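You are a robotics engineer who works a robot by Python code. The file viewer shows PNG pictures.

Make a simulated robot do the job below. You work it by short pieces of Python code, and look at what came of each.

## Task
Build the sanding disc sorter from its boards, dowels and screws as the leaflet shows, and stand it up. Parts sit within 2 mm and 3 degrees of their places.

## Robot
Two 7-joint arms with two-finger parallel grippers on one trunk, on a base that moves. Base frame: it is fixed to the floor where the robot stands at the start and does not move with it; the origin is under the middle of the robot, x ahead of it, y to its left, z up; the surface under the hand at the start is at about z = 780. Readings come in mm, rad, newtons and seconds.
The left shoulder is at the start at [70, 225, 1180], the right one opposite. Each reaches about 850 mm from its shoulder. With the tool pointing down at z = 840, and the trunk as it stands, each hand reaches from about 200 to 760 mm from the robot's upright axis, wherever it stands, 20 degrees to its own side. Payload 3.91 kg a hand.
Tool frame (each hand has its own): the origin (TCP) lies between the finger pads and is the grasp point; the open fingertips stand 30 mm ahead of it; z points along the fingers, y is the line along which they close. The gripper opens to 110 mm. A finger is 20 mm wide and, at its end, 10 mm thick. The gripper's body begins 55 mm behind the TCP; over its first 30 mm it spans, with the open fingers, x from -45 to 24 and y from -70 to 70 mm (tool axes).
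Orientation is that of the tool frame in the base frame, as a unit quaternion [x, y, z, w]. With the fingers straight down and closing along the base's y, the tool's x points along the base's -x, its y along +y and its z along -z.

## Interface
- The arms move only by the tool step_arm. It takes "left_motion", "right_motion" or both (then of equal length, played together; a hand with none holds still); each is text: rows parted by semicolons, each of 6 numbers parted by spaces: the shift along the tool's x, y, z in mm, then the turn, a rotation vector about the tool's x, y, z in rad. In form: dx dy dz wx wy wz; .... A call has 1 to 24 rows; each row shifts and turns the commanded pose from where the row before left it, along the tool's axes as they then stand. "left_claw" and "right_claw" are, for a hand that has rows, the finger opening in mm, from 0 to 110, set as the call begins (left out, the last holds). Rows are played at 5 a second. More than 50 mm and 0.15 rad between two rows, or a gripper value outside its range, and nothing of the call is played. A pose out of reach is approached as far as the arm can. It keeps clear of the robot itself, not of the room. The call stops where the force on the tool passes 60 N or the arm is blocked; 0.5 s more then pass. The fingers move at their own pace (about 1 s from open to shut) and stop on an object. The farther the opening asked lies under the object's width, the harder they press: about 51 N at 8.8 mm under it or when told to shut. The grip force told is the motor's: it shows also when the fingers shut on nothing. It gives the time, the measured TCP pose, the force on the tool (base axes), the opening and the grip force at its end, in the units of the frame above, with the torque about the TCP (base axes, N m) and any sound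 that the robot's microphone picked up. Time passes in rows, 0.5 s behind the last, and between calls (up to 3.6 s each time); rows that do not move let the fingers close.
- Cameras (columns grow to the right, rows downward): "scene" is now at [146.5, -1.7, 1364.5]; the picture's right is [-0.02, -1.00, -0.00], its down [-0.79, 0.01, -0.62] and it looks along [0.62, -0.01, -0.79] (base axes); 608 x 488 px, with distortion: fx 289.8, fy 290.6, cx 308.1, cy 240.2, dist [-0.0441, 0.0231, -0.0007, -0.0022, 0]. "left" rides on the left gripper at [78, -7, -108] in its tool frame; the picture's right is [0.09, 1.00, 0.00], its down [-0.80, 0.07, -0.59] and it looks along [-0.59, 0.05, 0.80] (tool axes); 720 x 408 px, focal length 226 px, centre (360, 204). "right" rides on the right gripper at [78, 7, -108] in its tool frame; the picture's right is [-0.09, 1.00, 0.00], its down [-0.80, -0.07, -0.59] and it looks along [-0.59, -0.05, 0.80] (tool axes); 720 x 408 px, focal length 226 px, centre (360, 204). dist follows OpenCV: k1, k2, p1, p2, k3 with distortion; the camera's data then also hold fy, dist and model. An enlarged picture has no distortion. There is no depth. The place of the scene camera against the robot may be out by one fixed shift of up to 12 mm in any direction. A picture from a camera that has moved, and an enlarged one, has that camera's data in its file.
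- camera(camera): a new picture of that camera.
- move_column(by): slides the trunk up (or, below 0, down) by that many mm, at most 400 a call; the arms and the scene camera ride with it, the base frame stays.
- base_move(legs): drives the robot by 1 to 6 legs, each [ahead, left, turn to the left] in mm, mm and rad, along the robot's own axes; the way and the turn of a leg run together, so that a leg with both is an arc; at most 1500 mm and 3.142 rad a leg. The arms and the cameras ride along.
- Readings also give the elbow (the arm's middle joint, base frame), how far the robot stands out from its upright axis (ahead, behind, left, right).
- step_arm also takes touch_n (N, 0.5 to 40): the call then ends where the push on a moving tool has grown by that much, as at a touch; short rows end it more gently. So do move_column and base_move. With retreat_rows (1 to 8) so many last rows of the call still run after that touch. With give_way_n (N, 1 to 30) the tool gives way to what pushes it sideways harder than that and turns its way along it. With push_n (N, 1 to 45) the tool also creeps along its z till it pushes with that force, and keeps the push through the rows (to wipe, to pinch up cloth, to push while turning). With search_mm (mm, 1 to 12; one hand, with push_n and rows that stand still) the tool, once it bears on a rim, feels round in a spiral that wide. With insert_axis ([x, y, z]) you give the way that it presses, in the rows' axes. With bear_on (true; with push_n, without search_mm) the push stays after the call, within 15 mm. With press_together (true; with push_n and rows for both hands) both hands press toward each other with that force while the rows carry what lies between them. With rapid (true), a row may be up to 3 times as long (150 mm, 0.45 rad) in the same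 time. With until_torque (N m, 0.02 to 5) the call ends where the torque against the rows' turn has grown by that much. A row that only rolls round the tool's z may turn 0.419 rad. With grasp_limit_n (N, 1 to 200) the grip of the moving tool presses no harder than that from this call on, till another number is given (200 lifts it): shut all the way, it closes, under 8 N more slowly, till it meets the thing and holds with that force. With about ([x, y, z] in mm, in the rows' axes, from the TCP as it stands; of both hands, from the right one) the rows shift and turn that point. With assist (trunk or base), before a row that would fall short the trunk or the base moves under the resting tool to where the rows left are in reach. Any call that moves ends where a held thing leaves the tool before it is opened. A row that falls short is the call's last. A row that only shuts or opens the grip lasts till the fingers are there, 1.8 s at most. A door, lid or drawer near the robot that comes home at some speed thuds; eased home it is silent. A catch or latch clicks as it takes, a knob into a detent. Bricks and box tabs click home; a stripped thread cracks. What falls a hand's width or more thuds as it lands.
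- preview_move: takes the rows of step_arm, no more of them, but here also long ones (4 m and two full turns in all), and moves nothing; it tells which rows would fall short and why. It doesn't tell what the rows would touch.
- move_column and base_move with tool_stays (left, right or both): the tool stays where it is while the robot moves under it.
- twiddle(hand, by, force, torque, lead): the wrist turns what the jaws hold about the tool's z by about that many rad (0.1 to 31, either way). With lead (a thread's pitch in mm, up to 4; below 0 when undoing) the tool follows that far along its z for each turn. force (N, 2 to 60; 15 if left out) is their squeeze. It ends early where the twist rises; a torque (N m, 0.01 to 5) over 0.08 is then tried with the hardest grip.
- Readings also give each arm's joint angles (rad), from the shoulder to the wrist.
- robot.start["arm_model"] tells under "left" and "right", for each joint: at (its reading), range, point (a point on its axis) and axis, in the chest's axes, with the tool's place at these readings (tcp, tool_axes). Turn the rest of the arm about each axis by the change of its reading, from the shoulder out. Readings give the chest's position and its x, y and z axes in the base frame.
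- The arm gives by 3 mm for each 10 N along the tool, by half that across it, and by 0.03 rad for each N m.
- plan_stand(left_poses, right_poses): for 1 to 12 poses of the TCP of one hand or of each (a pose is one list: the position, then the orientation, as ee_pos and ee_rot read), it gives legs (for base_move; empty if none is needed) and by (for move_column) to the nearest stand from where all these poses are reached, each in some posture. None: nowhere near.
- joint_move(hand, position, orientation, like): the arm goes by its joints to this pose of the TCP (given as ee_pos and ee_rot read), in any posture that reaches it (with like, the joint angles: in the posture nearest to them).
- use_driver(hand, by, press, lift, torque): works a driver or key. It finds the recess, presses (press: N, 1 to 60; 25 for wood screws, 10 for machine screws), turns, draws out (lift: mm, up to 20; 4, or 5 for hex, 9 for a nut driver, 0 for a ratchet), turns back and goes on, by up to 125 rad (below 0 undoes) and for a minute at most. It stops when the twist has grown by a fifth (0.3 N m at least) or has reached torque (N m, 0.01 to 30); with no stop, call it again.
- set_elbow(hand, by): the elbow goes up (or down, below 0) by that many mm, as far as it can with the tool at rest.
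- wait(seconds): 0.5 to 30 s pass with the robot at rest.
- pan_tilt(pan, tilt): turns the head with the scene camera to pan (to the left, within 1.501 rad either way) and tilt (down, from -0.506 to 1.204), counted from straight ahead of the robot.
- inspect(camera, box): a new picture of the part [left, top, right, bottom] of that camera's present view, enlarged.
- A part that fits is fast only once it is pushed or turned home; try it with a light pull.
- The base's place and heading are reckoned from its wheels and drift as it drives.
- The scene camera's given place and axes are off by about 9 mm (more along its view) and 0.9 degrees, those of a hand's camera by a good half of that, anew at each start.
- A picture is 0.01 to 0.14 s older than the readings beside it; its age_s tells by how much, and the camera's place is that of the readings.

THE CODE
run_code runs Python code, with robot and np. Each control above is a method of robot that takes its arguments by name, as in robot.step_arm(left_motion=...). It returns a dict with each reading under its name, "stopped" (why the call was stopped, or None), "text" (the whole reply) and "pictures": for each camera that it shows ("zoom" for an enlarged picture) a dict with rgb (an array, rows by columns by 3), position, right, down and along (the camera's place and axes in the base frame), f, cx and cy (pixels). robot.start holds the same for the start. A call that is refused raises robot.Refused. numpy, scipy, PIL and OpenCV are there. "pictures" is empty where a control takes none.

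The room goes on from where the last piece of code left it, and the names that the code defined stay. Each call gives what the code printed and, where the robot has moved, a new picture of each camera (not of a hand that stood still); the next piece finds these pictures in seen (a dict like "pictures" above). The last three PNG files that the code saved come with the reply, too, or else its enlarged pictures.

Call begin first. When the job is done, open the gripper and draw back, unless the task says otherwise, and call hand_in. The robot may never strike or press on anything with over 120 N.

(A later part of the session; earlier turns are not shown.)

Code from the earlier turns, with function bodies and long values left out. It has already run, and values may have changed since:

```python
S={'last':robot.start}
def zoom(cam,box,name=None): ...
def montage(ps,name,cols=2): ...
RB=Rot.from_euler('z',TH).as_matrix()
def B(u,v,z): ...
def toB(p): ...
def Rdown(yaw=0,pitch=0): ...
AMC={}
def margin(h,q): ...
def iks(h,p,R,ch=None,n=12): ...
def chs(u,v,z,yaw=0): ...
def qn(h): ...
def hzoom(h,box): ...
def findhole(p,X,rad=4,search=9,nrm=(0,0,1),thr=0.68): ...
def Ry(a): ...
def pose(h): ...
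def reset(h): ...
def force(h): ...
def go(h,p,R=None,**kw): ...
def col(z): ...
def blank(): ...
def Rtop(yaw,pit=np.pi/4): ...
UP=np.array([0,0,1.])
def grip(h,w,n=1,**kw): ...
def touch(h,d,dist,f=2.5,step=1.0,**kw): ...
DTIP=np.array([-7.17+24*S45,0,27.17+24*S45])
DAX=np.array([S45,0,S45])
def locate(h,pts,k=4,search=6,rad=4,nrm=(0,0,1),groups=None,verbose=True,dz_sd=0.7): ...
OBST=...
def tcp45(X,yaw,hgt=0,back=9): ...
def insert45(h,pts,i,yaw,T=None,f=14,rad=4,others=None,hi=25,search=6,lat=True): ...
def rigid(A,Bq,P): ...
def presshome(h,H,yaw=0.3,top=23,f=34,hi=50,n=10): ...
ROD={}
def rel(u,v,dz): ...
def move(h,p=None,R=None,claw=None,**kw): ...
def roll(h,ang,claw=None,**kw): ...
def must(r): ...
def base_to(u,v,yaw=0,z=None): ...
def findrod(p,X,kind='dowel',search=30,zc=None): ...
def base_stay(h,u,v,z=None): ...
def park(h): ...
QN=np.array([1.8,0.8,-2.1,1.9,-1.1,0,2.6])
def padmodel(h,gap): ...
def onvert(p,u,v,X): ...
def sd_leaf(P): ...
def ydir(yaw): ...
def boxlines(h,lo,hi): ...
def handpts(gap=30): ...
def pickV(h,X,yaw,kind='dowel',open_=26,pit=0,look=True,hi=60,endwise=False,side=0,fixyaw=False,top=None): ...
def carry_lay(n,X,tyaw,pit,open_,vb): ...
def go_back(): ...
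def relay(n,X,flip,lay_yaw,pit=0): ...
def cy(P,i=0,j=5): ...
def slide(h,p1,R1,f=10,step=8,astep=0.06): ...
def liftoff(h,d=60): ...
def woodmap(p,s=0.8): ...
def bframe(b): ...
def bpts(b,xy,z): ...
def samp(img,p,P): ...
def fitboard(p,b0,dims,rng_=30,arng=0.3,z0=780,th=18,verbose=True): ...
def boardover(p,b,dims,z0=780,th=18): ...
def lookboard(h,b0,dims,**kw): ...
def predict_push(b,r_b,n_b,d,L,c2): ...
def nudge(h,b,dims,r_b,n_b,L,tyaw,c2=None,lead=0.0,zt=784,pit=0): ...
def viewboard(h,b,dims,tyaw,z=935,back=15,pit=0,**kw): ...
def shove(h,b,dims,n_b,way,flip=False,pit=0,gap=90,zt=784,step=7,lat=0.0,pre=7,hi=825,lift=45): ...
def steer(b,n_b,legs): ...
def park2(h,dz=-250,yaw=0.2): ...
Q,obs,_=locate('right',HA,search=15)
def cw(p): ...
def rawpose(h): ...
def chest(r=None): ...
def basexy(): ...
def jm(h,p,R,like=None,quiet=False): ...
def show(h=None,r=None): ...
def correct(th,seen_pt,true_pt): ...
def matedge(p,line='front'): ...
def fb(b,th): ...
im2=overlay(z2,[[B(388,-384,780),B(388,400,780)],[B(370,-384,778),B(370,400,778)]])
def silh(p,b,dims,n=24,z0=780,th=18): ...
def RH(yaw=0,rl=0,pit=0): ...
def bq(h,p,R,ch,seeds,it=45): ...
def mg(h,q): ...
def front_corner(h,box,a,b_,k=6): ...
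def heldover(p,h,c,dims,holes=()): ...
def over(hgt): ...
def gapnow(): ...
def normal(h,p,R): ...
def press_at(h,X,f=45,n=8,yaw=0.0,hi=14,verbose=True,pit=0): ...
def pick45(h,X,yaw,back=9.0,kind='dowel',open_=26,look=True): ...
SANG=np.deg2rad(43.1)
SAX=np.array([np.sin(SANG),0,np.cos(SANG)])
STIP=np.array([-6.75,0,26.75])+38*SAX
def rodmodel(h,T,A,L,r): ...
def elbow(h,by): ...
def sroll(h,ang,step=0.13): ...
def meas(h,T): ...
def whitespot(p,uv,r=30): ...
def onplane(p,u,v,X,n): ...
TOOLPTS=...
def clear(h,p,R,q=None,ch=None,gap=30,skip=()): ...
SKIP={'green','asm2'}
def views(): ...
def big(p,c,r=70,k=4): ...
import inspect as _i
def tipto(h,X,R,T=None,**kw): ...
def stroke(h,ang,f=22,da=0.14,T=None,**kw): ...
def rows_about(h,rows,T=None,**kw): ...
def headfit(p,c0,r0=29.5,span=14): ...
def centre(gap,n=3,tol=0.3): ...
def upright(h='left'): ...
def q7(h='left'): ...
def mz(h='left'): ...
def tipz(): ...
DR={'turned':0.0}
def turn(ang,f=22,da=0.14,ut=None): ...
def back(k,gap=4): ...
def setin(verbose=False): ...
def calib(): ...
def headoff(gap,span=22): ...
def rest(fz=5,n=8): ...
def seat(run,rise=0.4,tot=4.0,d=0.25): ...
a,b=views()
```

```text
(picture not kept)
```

```python
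back(4,gap=12);show()
a,b=views();ims=[big(a,(255,270),60,5),big(b,(378,190),60,5)]
reset('left');p,R=pose('left');move('left',p+UP*100,Rdown(-np.pi/2,0),tail=1)
z=hzoom('right',[240,0,480,136]);ims.append(z)
montage(ims,'m.png',3);blank()
print(OBST,SKIP)
```

```text
left p [ 467.  -223.  1071.1] z [-0.004 -0.003 -1.   ] y [ 0.93   0.368 -0.004] F [ 0.4  0.3 -1.5] M [ 0.01 -0.04 -0.01] gap 21.3 50.8
right p [ 434.3 -230.1  853.4] z [0.994 0.092 0.061] y [ 0.092 -0.996  0.008] F [-0.6  0.4 -3.8] M [-0.29 -0.12  0.03] gap 18.1 50.7
left p [ 467.2 -223.  1171. ] z [ 0.004 -0.001 -1.   ] y [ 1.    -0.002  0.004] F [-0.4  0.1 -0.2] M [ 0.   -0.02  0.04] gap 21.3 51.3
{'wall': ((955, -2000, 0), (1100, 2000, 2500)), 'bench': ((370, -384, 740), (960, 1500, 780)), 'bench2': ((490, -1500, 660), (980, -388, 735)), 'leaf2': ((760, -800, 715), (930, -415, 995)), 'block': ((719, 502, 780), (792, 696, 851)), 'drivers': ((736, 541, 850), (774, 581, 980)), 'bolts': ((470, 835, 780), (540, 1200, 905)), 'green': ((719, 630, 850), (791, 653, 920)), 'asm1': ((385, -255, 930), (555, -35, 949)), 'asm2': ((463, -230, 950), (479, -214, 979))} {'green', 'asm2'}
at 1764 s; pictures: scene, left, n.png
```

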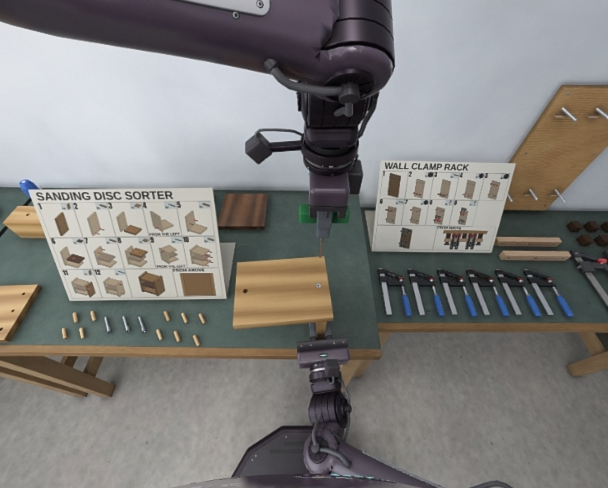

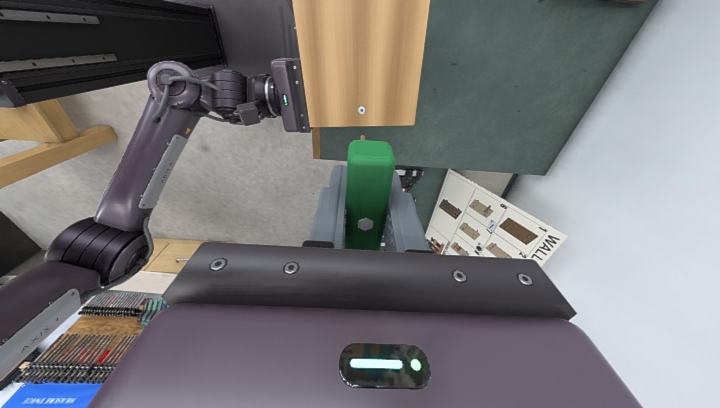

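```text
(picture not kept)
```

```python
print(TOOLPTS['left'].round() if len(TOOLPTS['left']) else None,len(TOOLPTS['right']))
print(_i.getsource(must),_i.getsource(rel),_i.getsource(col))
must(move('left',B(430,-20,1170),Rdown(-0.8,0),quiet=True))
park('left')
del OBST['asm1'],OBST['asm2'];SKIP={'green'}
reset('right');p,R=pose('right')
must(move('right',p+UP*58,contact=True,step=8,tail=2));show('right');print(qn('right'))
```

```text
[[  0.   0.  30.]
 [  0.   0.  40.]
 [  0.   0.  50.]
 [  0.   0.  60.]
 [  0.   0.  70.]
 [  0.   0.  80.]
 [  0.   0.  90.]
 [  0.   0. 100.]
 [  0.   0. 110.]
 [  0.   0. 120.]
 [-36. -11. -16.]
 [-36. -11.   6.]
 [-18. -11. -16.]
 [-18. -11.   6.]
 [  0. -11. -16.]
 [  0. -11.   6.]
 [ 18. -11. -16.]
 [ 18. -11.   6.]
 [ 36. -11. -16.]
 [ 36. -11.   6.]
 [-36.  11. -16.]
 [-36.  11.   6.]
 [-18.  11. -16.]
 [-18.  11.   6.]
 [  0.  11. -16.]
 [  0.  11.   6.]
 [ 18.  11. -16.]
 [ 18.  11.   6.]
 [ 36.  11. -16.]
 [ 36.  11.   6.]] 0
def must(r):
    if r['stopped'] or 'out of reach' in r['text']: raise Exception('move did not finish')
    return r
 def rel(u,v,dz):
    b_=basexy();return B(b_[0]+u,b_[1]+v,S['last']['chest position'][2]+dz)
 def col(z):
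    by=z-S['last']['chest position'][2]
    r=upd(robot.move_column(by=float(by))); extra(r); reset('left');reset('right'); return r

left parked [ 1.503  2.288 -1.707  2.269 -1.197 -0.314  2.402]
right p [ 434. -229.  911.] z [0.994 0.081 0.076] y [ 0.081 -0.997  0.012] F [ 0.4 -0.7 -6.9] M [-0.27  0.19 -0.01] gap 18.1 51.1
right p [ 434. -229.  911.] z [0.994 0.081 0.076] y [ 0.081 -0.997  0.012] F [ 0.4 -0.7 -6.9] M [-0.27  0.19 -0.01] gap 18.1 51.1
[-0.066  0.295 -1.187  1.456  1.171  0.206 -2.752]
at 1773 s; pictures: scene, right, left
```

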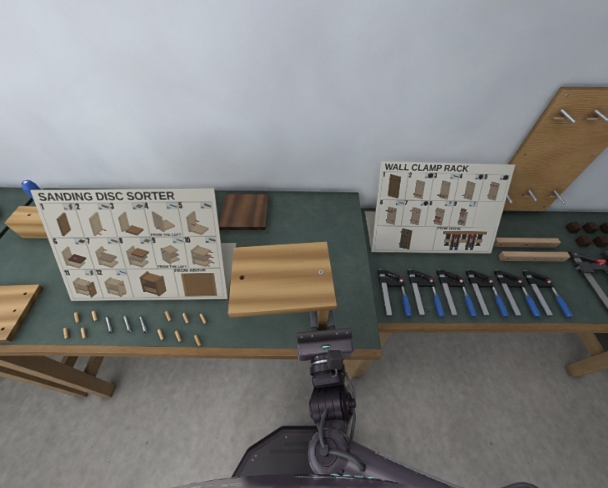

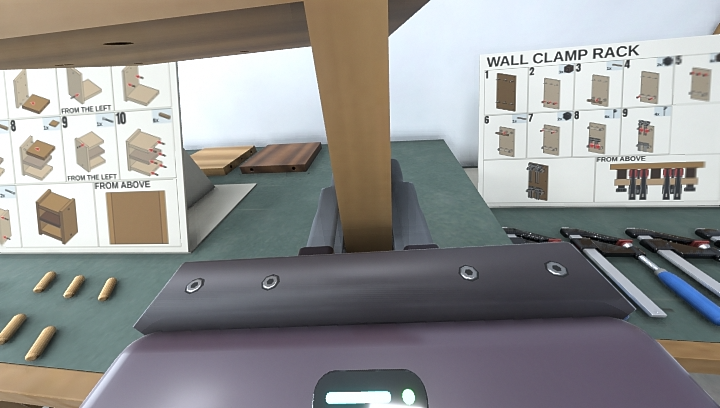

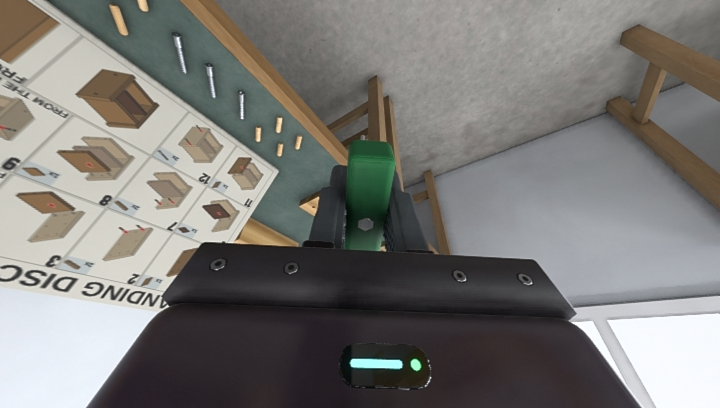

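```python
base_stay('right',-60,-130)
must(move('right',B(434,-215,912),RH(0.0,0,0),tail=1));print(qn('right'))
sroll('right',np.pi);show('right');print(qn('right'))
```

```text
base [ -59.607 -133.628    0.   ] hand [ 433. -231.  911.]
right p [ 434.7 -214.1  910.3] z [ 1.     0.002 -0.007] y [ 0.002 -1.     0.001] F [ 0.  -0.1 -6.3] M [-0.29  0.31  0.01] gap 18.1 50.6
[ 0.028  0.319 -1.073  1.447  1.063  0.03  -2.712]
right p [ 434.6 -215.3  911.6] z [1.    0.    0.002] y [-0.     1.    -0.001] F [-0.1 -0.6 -6.7] M [0.32 0.25 0.02] gap 18.1 51.4
[-0.326 -0.044 -0.421  1.543  0.412  0.354 -0.031]
at 1783 s; pictures: scene, right, left
```

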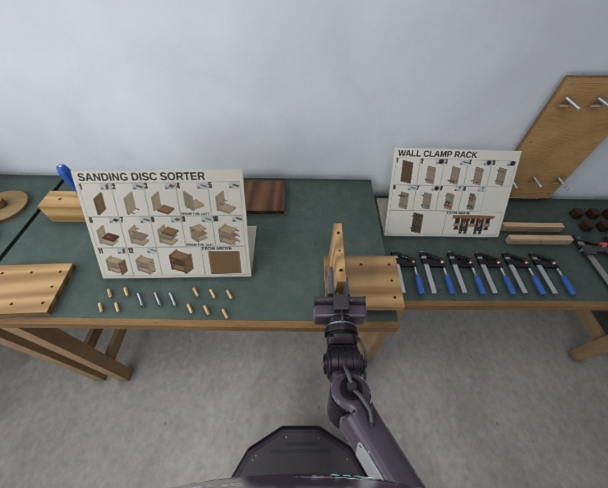

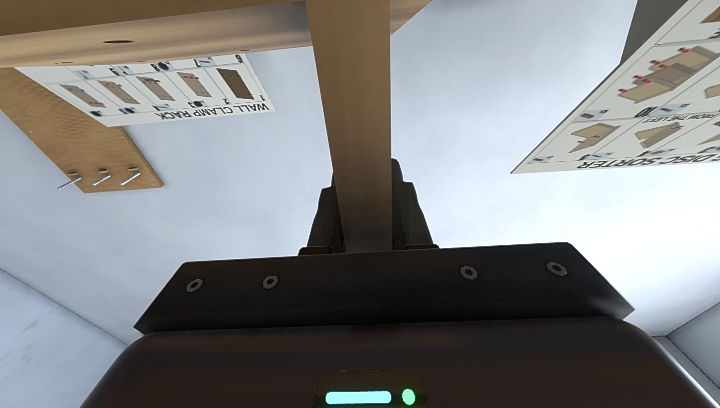

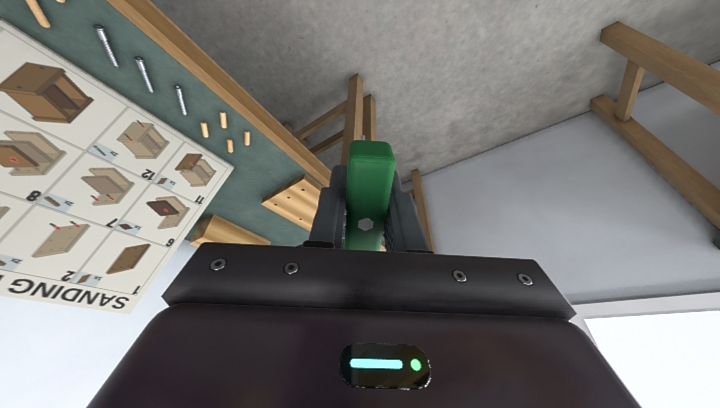

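```python
R=RH(0,np.pi,0.066);print((RB.T@R)[:,2])
must(move('right',B(436,-187,890),R,tail=1))
r=touch('right',-UP,22,f=4,step=1.0);print(r['stopped']);show('right')
for k in range(4):
    if force('right')[2]>0: break
    move('right',pose('right')[0]-UP*1.0,contact=True,tail=2)
z=zoom('scene',[290,210,420,330])
```

```text
[ 0.998 -0.    -0.066]
right p [ 435.2 -187.3  889.8] z [ 0.998 -0.001 -0.063] y [0.001 1.    0.005] F [-0.2  0.2 -6.4] M [ 0.27  0.23 -0.02] gap 18.1 50.5
stopped in row 18 (right hand): the force on the tool changed by as much as was asked; the commanded pose now lies on the row's line, as far along as the tool got
right p [ 436.7 -188.3  875.1] z [ 0.998  0.    -0.066] y [-0.001  1.    -0.002] F [ 0.4  0.1 -3.7] M [0.13 0.27 0.  ] gap 18.1 50.9
right p [ 436.7 -188.3  875.1] z [ 0.998  0.    -0.066] y [-0.001  1.    -0.002] F [1.8 0.4 0.2] M [0.17 0.3  0.03] gap 18.1 50.7
at 1789 s; pictures: scene, right, 2007_zoom.png
```

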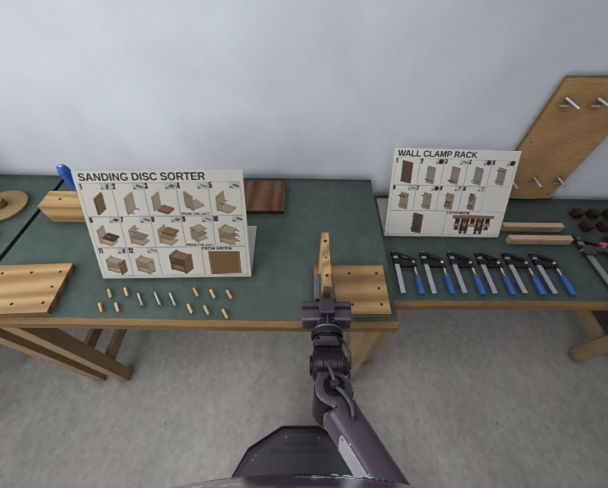

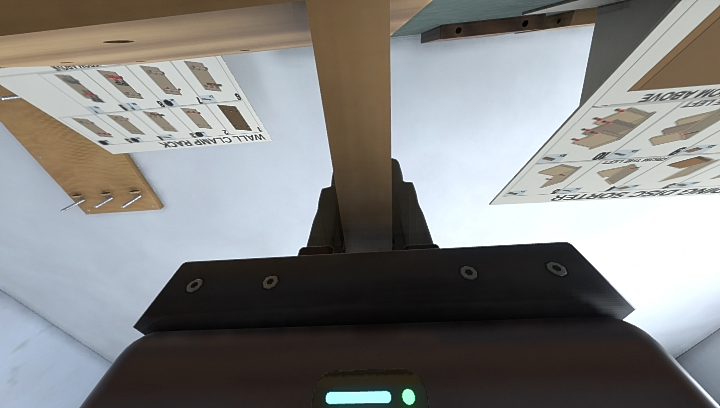

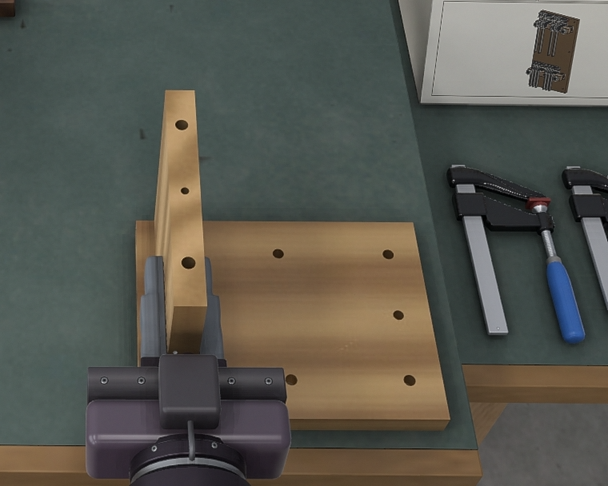

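```python
grip('right',50,2)
p,R=pose('right');must(move('right',p-R[:,2]*110+UP*10,contact=True,step=20,tail=1));reset('right')
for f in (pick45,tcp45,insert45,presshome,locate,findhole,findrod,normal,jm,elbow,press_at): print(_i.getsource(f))
print(ROD,DTIP,DAX,STIP,SAX,SANG,QN)
```

```text
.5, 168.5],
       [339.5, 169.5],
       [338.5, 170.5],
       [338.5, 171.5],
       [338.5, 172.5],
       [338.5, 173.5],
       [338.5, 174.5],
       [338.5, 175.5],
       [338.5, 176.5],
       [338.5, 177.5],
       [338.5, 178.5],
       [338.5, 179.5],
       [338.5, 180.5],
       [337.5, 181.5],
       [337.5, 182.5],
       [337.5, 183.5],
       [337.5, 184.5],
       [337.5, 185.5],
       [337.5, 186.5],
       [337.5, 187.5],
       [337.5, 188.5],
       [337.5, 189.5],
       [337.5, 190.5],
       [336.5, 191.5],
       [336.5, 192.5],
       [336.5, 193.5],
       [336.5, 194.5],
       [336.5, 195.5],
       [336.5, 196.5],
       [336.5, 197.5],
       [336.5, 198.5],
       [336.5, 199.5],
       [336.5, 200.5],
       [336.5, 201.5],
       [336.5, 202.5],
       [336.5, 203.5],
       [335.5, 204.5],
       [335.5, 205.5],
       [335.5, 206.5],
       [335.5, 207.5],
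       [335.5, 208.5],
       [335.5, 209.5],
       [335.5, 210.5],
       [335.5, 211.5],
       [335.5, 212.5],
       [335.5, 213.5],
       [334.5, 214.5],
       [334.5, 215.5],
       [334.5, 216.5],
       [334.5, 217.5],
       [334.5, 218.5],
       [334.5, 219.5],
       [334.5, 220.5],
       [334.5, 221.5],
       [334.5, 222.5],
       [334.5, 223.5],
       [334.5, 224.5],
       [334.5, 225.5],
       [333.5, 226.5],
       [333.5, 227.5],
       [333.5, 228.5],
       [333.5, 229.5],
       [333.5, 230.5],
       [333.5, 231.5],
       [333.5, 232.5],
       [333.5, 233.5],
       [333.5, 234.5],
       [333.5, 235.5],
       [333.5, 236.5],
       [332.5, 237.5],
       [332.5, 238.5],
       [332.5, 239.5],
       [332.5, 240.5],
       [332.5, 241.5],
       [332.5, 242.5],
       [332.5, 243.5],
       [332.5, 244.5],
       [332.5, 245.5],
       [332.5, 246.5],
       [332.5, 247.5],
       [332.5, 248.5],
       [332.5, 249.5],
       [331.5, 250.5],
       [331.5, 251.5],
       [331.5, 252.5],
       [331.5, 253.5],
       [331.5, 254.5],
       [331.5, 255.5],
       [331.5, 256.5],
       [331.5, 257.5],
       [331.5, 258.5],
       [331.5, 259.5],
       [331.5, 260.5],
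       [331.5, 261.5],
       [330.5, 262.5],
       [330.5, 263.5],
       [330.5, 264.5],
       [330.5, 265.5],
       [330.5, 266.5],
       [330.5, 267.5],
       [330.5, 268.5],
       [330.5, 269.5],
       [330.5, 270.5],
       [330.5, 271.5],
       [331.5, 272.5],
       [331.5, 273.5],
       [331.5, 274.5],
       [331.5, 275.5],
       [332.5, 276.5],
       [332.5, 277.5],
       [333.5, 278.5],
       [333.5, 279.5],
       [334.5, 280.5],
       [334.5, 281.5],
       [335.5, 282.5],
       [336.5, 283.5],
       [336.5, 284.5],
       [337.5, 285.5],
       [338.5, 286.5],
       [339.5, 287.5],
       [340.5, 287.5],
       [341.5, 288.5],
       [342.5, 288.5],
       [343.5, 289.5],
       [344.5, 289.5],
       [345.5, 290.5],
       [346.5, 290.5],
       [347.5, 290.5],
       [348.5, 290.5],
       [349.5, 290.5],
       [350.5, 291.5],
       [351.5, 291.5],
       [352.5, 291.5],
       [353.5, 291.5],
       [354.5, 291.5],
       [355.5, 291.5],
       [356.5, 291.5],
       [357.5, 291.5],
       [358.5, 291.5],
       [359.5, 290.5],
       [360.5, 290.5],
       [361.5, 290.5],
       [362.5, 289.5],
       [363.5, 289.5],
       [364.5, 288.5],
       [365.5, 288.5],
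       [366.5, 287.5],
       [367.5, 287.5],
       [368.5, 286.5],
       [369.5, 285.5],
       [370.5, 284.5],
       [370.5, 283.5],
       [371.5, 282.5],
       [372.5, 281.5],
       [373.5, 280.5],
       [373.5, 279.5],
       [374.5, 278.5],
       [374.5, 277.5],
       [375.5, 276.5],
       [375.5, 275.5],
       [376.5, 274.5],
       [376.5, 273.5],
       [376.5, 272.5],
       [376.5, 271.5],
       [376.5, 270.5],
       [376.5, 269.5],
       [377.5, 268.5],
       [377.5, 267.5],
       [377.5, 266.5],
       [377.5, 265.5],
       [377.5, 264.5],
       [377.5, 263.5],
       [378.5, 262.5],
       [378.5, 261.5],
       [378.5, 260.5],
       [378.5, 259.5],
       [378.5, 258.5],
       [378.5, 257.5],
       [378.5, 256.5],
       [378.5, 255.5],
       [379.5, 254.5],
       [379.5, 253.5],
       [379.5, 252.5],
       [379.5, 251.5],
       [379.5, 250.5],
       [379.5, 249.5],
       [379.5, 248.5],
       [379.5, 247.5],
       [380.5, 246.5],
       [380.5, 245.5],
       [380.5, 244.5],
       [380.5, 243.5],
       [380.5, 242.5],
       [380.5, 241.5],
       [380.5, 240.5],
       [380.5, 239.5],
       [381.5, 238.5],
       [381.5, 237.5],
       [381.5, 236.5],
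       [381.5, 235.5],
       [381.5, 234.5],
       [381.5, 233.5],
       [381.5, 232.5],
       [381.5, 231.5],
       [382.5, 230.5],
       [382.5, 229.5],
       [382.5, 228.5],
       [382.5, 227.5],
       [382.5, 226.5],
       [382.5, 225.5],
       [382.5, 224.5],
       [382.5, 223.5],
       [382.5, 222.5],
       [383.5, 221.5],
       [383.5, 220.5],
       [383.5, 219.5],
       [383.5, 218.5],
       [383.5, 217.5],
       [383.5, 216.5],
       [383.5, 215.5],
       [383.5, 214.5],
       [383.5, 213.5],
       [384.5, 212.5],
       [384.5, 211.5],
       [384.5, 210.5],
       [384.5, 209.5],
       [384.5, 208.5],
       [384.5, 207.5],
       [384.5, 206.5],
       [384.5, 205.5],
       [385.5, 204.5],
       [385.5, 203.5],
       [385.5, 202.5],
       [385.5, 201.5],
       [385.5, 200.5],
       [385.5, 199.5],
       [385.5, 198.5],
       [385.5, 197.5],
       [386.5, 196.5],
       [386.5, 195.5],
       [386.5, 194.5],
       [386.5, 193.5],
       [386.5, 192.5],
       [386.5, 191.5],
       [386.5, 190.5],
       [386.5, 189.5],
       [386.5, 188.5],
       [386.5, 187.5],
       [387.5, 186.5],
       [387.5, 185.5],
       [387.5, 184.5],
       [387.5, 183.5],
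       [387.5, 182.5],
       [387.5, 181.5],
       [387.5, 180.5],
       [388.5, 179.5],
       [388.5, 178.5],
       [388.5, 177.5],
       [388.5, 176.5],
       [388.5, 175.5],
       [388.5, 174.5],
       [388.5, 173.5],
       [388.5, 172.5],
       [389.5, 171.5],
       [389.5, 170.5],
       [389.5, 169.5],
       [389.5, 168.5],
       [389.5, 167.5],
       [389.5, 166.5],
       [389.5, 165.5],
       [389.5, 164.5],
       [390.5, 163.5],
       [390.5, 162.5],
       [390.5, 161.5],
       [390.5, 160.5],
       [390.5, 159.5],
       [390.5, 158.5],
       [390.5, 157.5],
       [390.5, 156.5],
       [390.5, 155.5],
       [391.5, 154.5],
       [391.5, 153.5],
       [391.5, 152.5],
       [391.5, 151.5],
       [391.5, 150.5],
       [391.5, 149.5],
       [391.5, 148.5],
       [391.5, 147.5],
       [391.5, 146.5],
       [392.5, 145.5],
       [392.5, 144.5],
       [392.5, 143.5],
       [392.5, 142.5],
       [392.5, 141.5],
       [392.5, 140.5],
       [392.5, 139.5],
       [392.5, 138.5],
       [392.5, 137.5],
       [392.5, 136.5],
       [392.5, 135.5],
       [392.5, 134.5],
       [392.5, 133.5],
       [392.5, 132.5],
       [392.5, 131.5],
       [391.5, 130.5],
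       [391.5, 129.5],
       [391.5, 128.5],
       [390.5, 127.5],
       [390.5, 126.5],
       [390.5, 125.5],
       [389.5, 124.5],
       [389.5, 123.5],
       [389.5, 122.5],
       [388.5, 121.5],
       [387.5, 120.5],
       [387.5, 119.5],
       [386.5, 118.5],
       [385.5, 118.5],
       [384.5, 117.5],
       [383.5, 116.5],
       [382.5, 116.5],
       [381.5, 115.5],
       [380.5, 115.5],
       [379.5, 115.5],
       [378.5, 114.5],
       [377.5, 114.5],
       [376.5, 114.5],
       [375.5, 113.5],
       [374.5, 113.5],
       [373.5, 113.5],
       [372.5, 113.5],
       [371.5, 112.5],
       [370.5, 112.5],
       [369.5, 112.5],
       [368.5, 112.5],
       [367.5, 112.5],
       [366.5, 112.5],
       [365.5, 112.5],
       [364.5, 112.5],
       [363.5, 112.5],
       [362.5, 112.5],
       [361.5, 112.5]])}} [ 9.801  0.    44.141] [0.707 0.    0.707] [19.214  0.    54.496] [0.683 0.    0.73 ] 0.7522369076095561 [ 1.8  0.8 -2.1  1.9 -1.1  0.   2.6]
at 1793 s; pictures: scene, right
```

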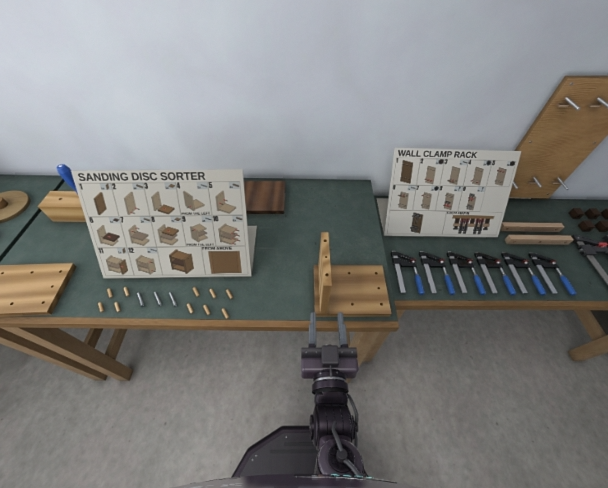

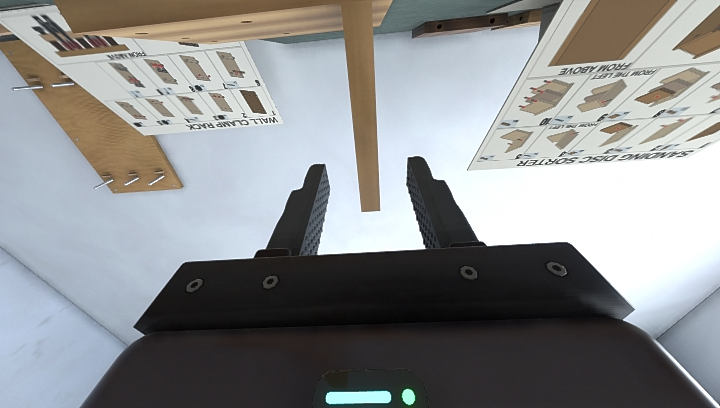

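```python
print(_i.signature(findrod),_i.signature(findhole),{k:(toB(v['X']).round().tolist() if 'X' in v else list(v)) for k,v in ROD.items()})
```

```text
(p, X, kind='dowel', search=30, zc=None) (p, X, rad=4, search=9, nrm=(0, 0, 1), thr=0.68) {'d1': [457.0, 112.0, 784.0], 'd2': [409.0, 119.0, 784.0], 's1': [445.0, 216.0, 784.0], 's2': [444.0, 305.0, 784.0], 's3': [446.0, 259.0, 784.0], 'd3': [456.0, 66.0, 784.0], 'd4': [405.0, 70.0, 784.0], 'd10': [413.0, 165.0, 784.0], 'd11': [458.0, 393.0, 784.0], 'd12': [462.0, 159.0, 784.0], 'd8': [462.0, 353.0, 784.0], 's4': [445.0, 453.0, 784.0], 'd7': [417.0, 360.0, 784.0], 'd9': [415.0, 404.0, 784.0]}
at 1793 s; pictures: none, as the robot has not moved
```

```python
print(qn('right'),S['last']['right_joint angles'],basexy())
```

```text
[-0.585 -0.038 -0.522  1.646  0.483  0.45  -0.084] [-0.585, -0.038, -0.522, 1.646, 0.483, 0.45, -0.084] [ -59.705 -133.648    0.   ]
at 1793 s; pictures: none, as the robot has not moved
```

```python
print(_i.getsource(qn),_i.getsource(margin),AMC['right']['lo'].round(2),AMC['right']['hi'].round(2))
OBST['brd1']=((396,-197,780),(547,-178,948));OBST['asm2']=((396,-367,780),(547,-165,798))
h='right'
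poses={'pick3':(tcp45(B(456,66,784),0.6,0),Rtop(0.6)),'pick2':(tcp45(B(409,119,784),0.6,0),Rtop(0.6)),
 'insR':(B(519,-266,798)-Rdown(0.5,np.pi/4)@DTIP,Rdown(0.5,np.pi/4)),'insF':(B(423,-266,798)-Rdown(0.5,np.pi/4)@DTIP,Rdown(0.5,np.pi/4)),
 'prR':(B(519,-266,846),Rdown(1.4,0)),'prF':(B(423,-266,846),Rdown(1.4,0))}
def rate(h,poses,stands):
    for st in stands:
        ch=chs(*st);out=[]
        for n,(p,R) in poses.items():
            qs=[q for q in iks(h,p,R,ch,8) if q[1]<1.5 and q[2]<0]
            out.append('%s %s'%(n,'none' if not qs else '%.2f(q7 %.1f)'%(margin(h,qs[0]),qs[0][6])))
        print(st,' '.join(out))
rate(h,poses,[(-60,-130,1330),(-60,-130,1230),(-60,-50,1230),(0,-100,1230),(-100,-100,1200),(-20,-150,1200)])
```

```text
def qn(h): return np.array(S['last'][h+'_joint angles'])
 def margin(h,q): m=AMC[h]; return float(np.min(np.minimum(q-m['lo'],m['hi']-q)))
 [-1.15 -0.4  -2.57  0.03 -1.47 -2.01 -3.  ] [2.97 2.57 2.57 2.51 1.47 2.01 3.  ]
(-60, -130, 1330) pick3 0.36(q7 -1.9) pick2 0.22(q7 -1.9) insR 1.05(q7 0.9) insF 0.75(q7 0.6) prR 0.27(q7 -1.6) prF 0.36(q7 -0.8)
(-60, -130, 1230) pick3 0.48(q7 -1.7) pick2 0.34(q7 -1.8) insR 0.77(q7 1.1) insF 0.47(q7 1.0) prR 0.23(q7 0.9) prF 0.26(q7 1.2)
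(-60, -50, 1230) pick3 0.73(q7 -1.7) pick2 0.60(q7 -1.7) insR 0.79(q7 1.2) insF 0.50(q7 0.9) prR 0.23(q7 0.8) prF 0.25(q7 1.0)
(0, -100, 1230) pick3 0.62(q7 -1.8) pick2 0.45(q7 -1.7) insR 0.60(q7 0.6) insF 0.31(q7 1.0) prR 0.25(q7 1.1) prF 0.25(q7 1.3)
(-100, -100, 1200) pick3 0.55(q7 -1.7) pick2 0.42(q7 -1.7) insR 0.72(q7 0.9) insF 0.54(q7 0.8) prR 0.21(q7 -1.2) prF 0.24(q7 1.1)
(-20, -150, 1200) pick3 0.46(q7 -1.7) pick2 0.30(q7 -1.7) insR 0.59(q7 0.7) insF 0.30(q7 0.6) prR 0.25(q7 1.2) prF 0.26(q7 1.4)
at 1793 s; pictures: none, as the robot has not moved
```

```python
h='right'
must(move(h,B(330,-250,960),Rdown(0.2,np.pi/4),claw=30,quiet=True))
base_to(-50,-70,z=1280)
HA=np.array([B(471+a,-266+b_,798) for a,b_ in [(48,78),(48,0),(48,-78),(0,78),(0,-78),(-48,78),(-48,0),(-48,-78)]])
must(go(h,B(400,-290,900),Rdown(0.1,0.4)))
use=[1,2,4,6,7]
Q,obs,ims=locate(h,HA[use],search=10);HA=rigid(HA[use],Q,HA);print(toB(HA).round(1),qn(h))
```

```text
base [-45.708 -69.713  -0.006]
  (close: {'brd1': 9} )
right p [ 400.1 -290.9  899.3] z [ 0.386  0.033 -0.922] y [-0.1    0.995 -0.006] F [-0.1 -0.2  1. ] M [-0.01 -0.02  0.  ] gap 29.8 0.0
  holes [0, 1, 2, 3, 4] shift [ 0.4   1.36 -0.33] yaw 0.0010 rms 0.23 r [3.86, 3.87, 3.59, 3.92, 3.9]
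Traceback (most recent call last):
  File "code146", line 7, in <module>
    Q,obs,ims=locate(h,HA[use],search=10);HA=rigid(HA[use],Q,HA);print(toB(HA).round(1),qn(h))
                                                                       ~~~^^^^
  File "code6", line 5, in toB
    def toB(p): return RB.T@np.array(p,float)
                       ~~~~^~~~~~~~~~~~~~~~~~
ValueError: matmul: Input operand 1 has a mismatch in its core dimension 0, with gufunc signature (n?,k),(k,m?)->(n?,m?) (size 8 is different from 3)
at 1799 s; pictures: scene, right, left, 2020_zoom.png, 2021_zoom.png
```

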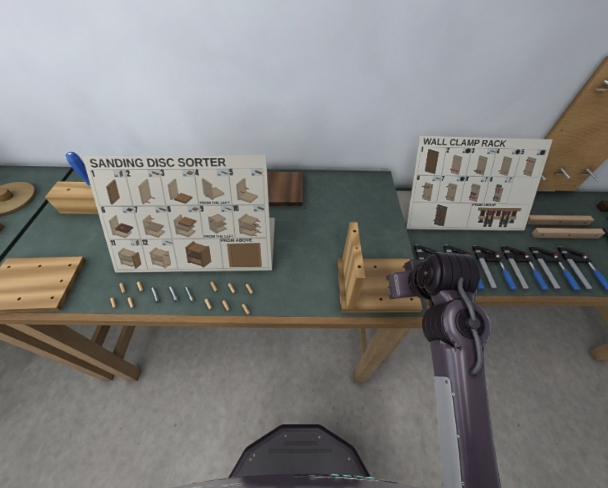

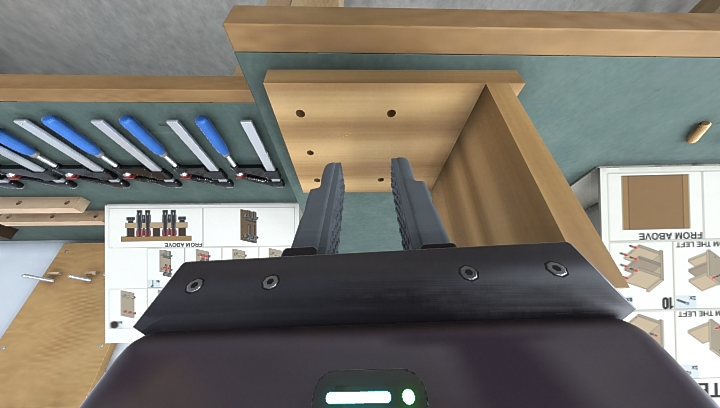

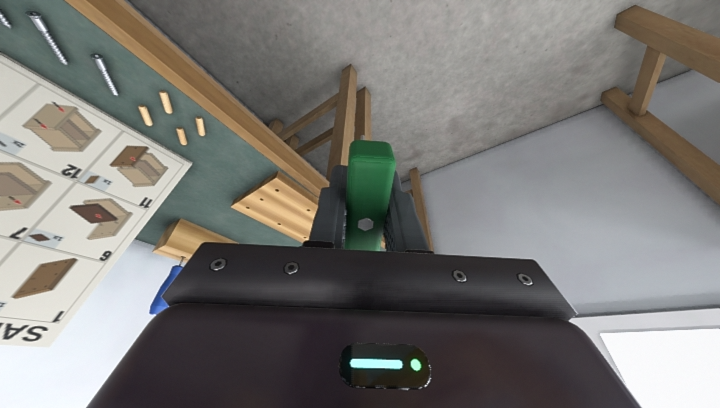

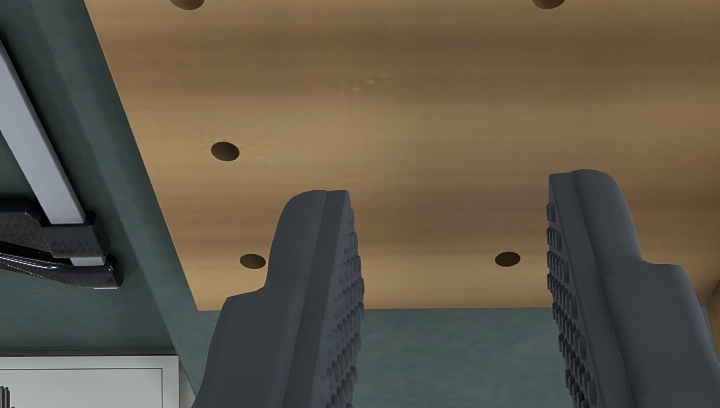

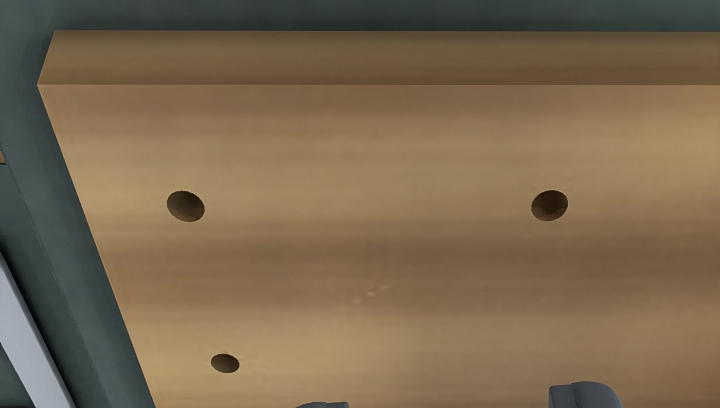

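```python
print((HA@RB).round(1))
def camtop(h):
    return pose(h)[1][2,0]>0.2
def fetch(n,h='right',W=None,kind='dowel',**kw):
    X=ROD[n]['X'];W=B(320,-70,1000) if W is None else W
    if not camtop(h):
        must(move(h,W,Rdown(0.55,np.pi/4),claw=44,quiet=True));must(roll(h,-np.pi if h=='right' else np.pi,quiet=True))
    ims=pick45(h,X,0.6,kind=kind,**kw)
    must(move(h,W,Rtop(0.55),quiet=True));must(roll(h,np.pi if h=='right' else -np.pi,quiet=True));print('  q',qn(h))
    return list(ims)
must(move(h,B(320,-290,1000),Rdown(0.4,np.pi/4),quiet=True))
ims=fetch('d3')
must(move(h,B(360,-330,900),Rdown(0.55,np.pi/4),quiet=True))
HA,im2=insert45(h,HA,1,0.55,others=[1,2,4,6,7])
montage(ims+im2,'m.png',2);blank()
```

```text
[[ 519.3 -186.6  797.7]
 [ 519.4 -264.6  797.7]
 [ 519.4 -342.6  797.7]
 [ 471.3 -186.6  797.7]
 [ 471.4 -342.6  797.7]
 [ 423.3 -186.7  797.7]
 [ 423.4 -264.7  797.7]
 [ 423.4 -342.7  797.7]]
Traceback (most recent call last):
  File "code147", line 11, in <module>
    must(move(h,B(320,-290,1000),Rdown(0.4,np.pi/4),quiet=True))
         ~~~~^^^^^^^^^^^^^^^^^^^^^^^^^^^^^^^^^^^^^^^^^^^^^^^^^^
  File "code42", line 19, in move
    if np.linalg.norm(p-p0)>8 or np.linalg.norm(R-R0)>0.05: guard(h,p,R,claw)
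                                                            ~~~~~^^^^^^^^^^^^
  File "code49", line 12, in guard
    if 'every row is in reach' not in t: raise Exception('to %s: %s'%(toB(p).round(),t))
                                         ^^^^^^^^^^^^^^^^^^^^^^^^^^^^^^^^^^^^^^^^^^^^^^^
Exception: to [ 320. -290. 1000.]: right hand would fall short: row 2, 3, 4 (row 2: the arm would meet the robot's body; short by 32.0 mm and 0.122 rad; the last pose is in reach with the trunk moved by 50.0 mm; with assist the robot looks for a place from which the rows are in reach)
at 1799 s; pictures: scene
```

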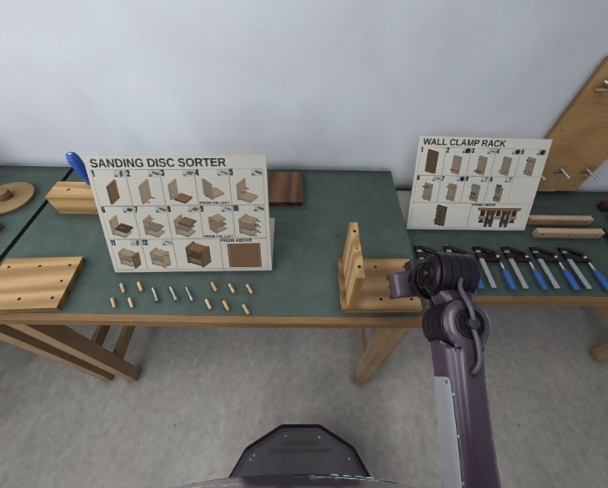

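```python
col(1335)
def fetch(n,h='right',W=None,kind='dowel',**kw):
    X=ROD[n]['X'];W=B(385,-60,1015) if W is None else W
    if not camtop(h):
        must(move(h,W,Rdown(0.55,np.pi/4),claw=44,quiet=True));must(roll(h,-np.pi if h=='right' else np.pi,quiet=True))
    ims=pick45(h,X,0.6,kind=kind,**kw)
    must(move(h,W,Rtop(0.55),quiet=True));must(roll(h,np.pi if h=='right' else -np.pi,quiet=True));print('  q',qn(h))
    return list(ims)
W2=B(410,-320,1015)
must(move(h,W2,Rdown(0.5,0.7),quiet=True));print(qn(h))
ims=fetch('d3')
must(move(h,W2,Rdown(0.55,np.pi/4),quiet=True))
HA,im2=insert45(h,HA,1,0.55,others=[1,2,4,6,7])
montage(ims+im2,'m.png',2);blank()
```

```text
Traceback (most recent call last):
  File "code148", line 10, in <module>
    must(move(h,W2,Rdown(0.5,0.7),quiet=True));print(qn(h))
         ~~~~^^^^^^^^^^^^^^^^^^^^^^^^^^^^^^^^
  File "code42", line 19, in move
    if np.linalg.norm(p-p0)>8 or np.linalg.norm(R-R0)>0.05: guard(h,p,R,claw)
                                                            ~~~~~^^^^^^^^^^^^
  File "code49", line 12, in guard
    if 'every row is in reach' not in t: raise Exception('to %s: %s'%(toB(p).round(),t))
                                         ^^^^^^^^^^^^^^^^^^^^^^^^^^^^^^^^^^^^^^^^^^^^^^^
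Exception: to [ 410. -320. 1015.]: right hand would fall short: row 1, 2, 3, 4 (row 1: the arm would meet the robot's body; short by 10.0 mm and 0.07 rad; another posture of the arm reaches the last pose; with assist the robot looks for a place from which the rows are in reach)
at 1801 s; pictures: scene, right, left
```

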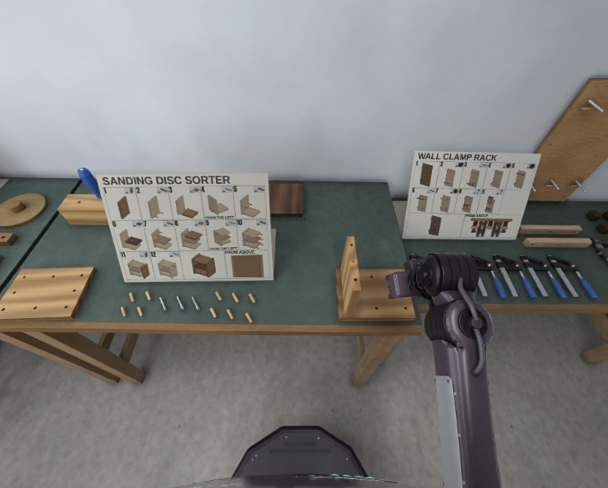

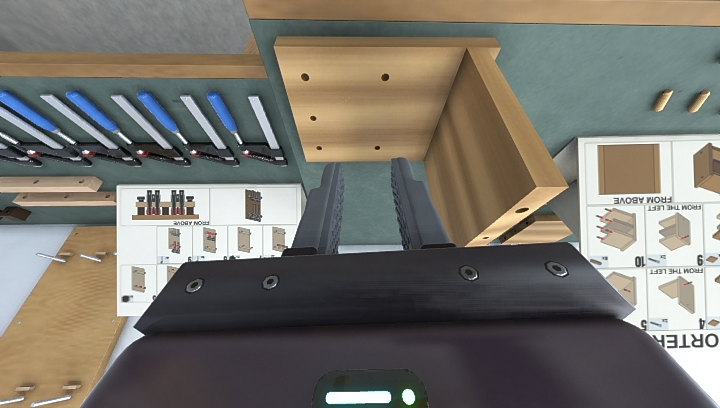

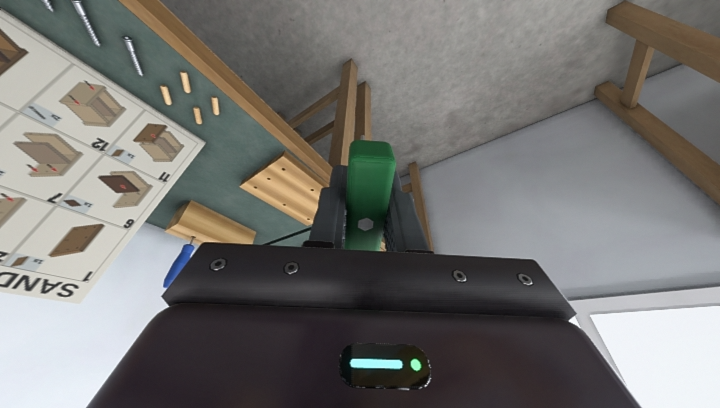

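```python
print(qn(h),toB(S['last']['right_elbow']))
elbow(h,150);print(toB(S['last']['right_elbow']))
must(move(h,W2,Rdown(0.5,0.7),quiet=True));print(qn(h))
```

```text
[-0.213 -0.086  0.075  2.1   -0.101 -1.485 -0.103] [ -32.73  -267.549 1035.1  ]
  !! right hand out of reach, approached as far as the arm can: row 1
right [-0.213 -0.086  0.077  2.1   -0.101 -1.487 -0.103]
[ -32.73  -267.549 1035.1  ]
Traceback (most recent call last):
  File "code149", line 3, in <module>
    must(move(h,W2,Rdown(0.5,0.7),quiet=True));print(qn(h))
         ~~~~^^^^^^^^^^^^^^^^^^^^^^^^^^^^^^^^
  File "code42", line 19, in move
    if np.linalg.norm(p-p0)>8 or np.linalg.norm(R-R0)>0.05: guard(h,p,R,claw)
                                                            ~~~~~^^^^^^^^^^^^
  File "code49", line 12, in guard
    if 'every row is in reach' not in t: raise Exception('to %s: %s'%(toB(p).round(),t))
                                         ^^^^^^^^^^^^^^^^^^^^^^^^^^^^^^^^^^^^^^^^^^^^^^^
Exception: to [ 410. -320. 1015.]: right hand would fall short: row 1, 2, 3, 4 (row 1: the arm would meet the robot's body; short by 10.0 mm and 0.07 rad; another posture of the arm reaches the last pose; with assist the robot looks for a place from which the rows are in reach)
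at 1801 s; pictures: scene
```

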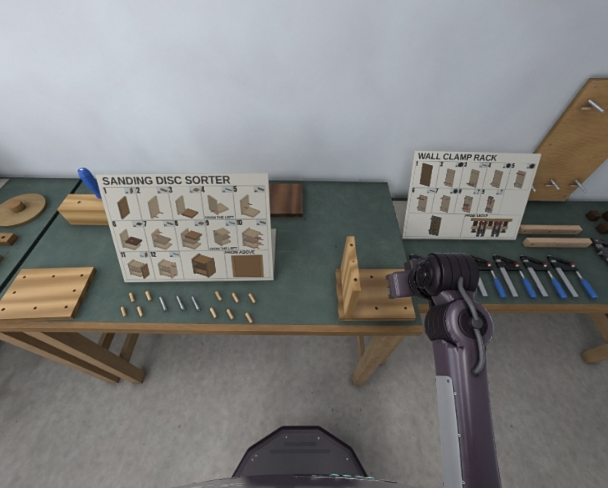

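```python
base_to(-280,-70)
p=rel(450,-230,-320);R=Rdown(0.5,0.7)
qs=iks(h,p,R,n=14)
for q in qs: print(q.round(2),round(margin(h,q),2))
qs=[q for q in qs if q[1]<1.5 and q[2]<-0.5]
jm(h,p,R,like=qs[0]);print(toB(S['last']['right_elbow']))
```

```text
base [-280.247  -66.124    0.007]
[-0.14  1.05 -0.09  2.18 -0.89 -0.5   1.28] 0.33
[ 0.3   1.39 -0.7   2.2  -0.59 -0.4   1.46] 0.31
[ 0.79  1.44 -1.23  2.21 -0.52 -0.38  1.5 ] 0.31
[-0.84  2.05  0.17  2.22 -0.11 -0.32  1.75] 0.29
[ 0.05 -0.4   0.23  2.15  1.26 -1.67 -2.06] 0.0
[ 2.06 -0.27  2.57  2.17  1.05 -0.57  2.45] 0.0
right p [ 170.3 -296.4 1014.5] z [ 0.565  0.309 -0.765] y [-0.48   0.877  0.001] F [ 0.2 -0.1 -0.2] M [0.01 0.   0.03] gap 29.8 0.1
   q [ 0.234  1.391 -0.642  2.224 -0.588 -0.41   1.454]
[-195.498 -580.974 1273.5  ]
at 1808 s; pictures: scene, right, left
```

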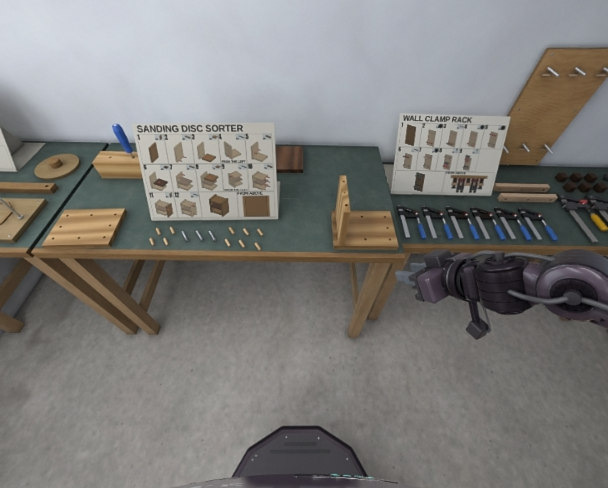

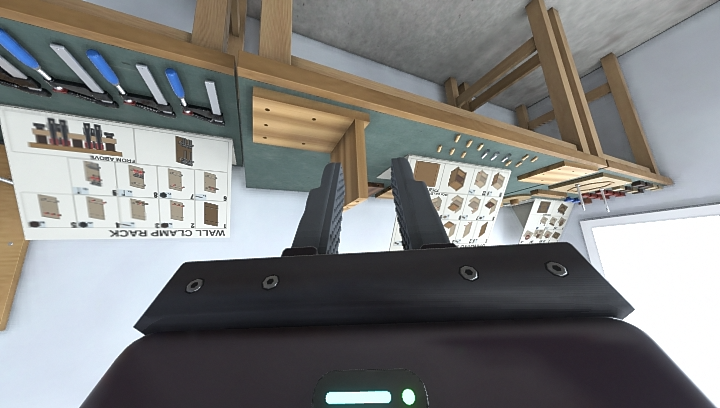

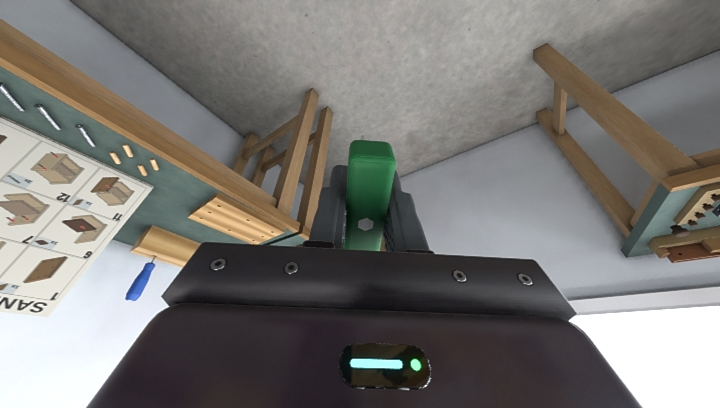

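```python
base_to(-60,-70)
must(move(h,W2,Rdown(0.5,0.7),quiet=True));print(qn(h))
ims=fetch('d3')
must(move(h,W2,Rdown(0.55,np.pi/4),quiet=True))
HA,im2=insert45(h,HA,1,0.55,others=[1,2,4,6,7],search=9)
montage(ims+im2,'m.png',2);blank()
```

```text
base [-58.167 -72.175  -0.006]
[ 0.264  1.379 -0.623  2.15  -0.625 -0.347  1.436]
  look at [460.5  67.  784. ] yaw 0.592 L 31.4 W 8.3 ends 8.2/8.3
  touch 0.1 True gap 6.0
  q [ 0.454  0.602 -0.962  2.121 -0.599 -1.059  1.272]
  holes [0] shift [ 0.35 -2.03 -0.  ] yaw 0.0000 rms 0.00 r [3.91]
  lateral 0.21 along 0.02
  depth 2.9 [0.6 0.7 0.6]
  pushed to 8.7 [-3.  -1.9 12. ]
at 1841 s; pictures: scene, right, left, m.png, n.png
```

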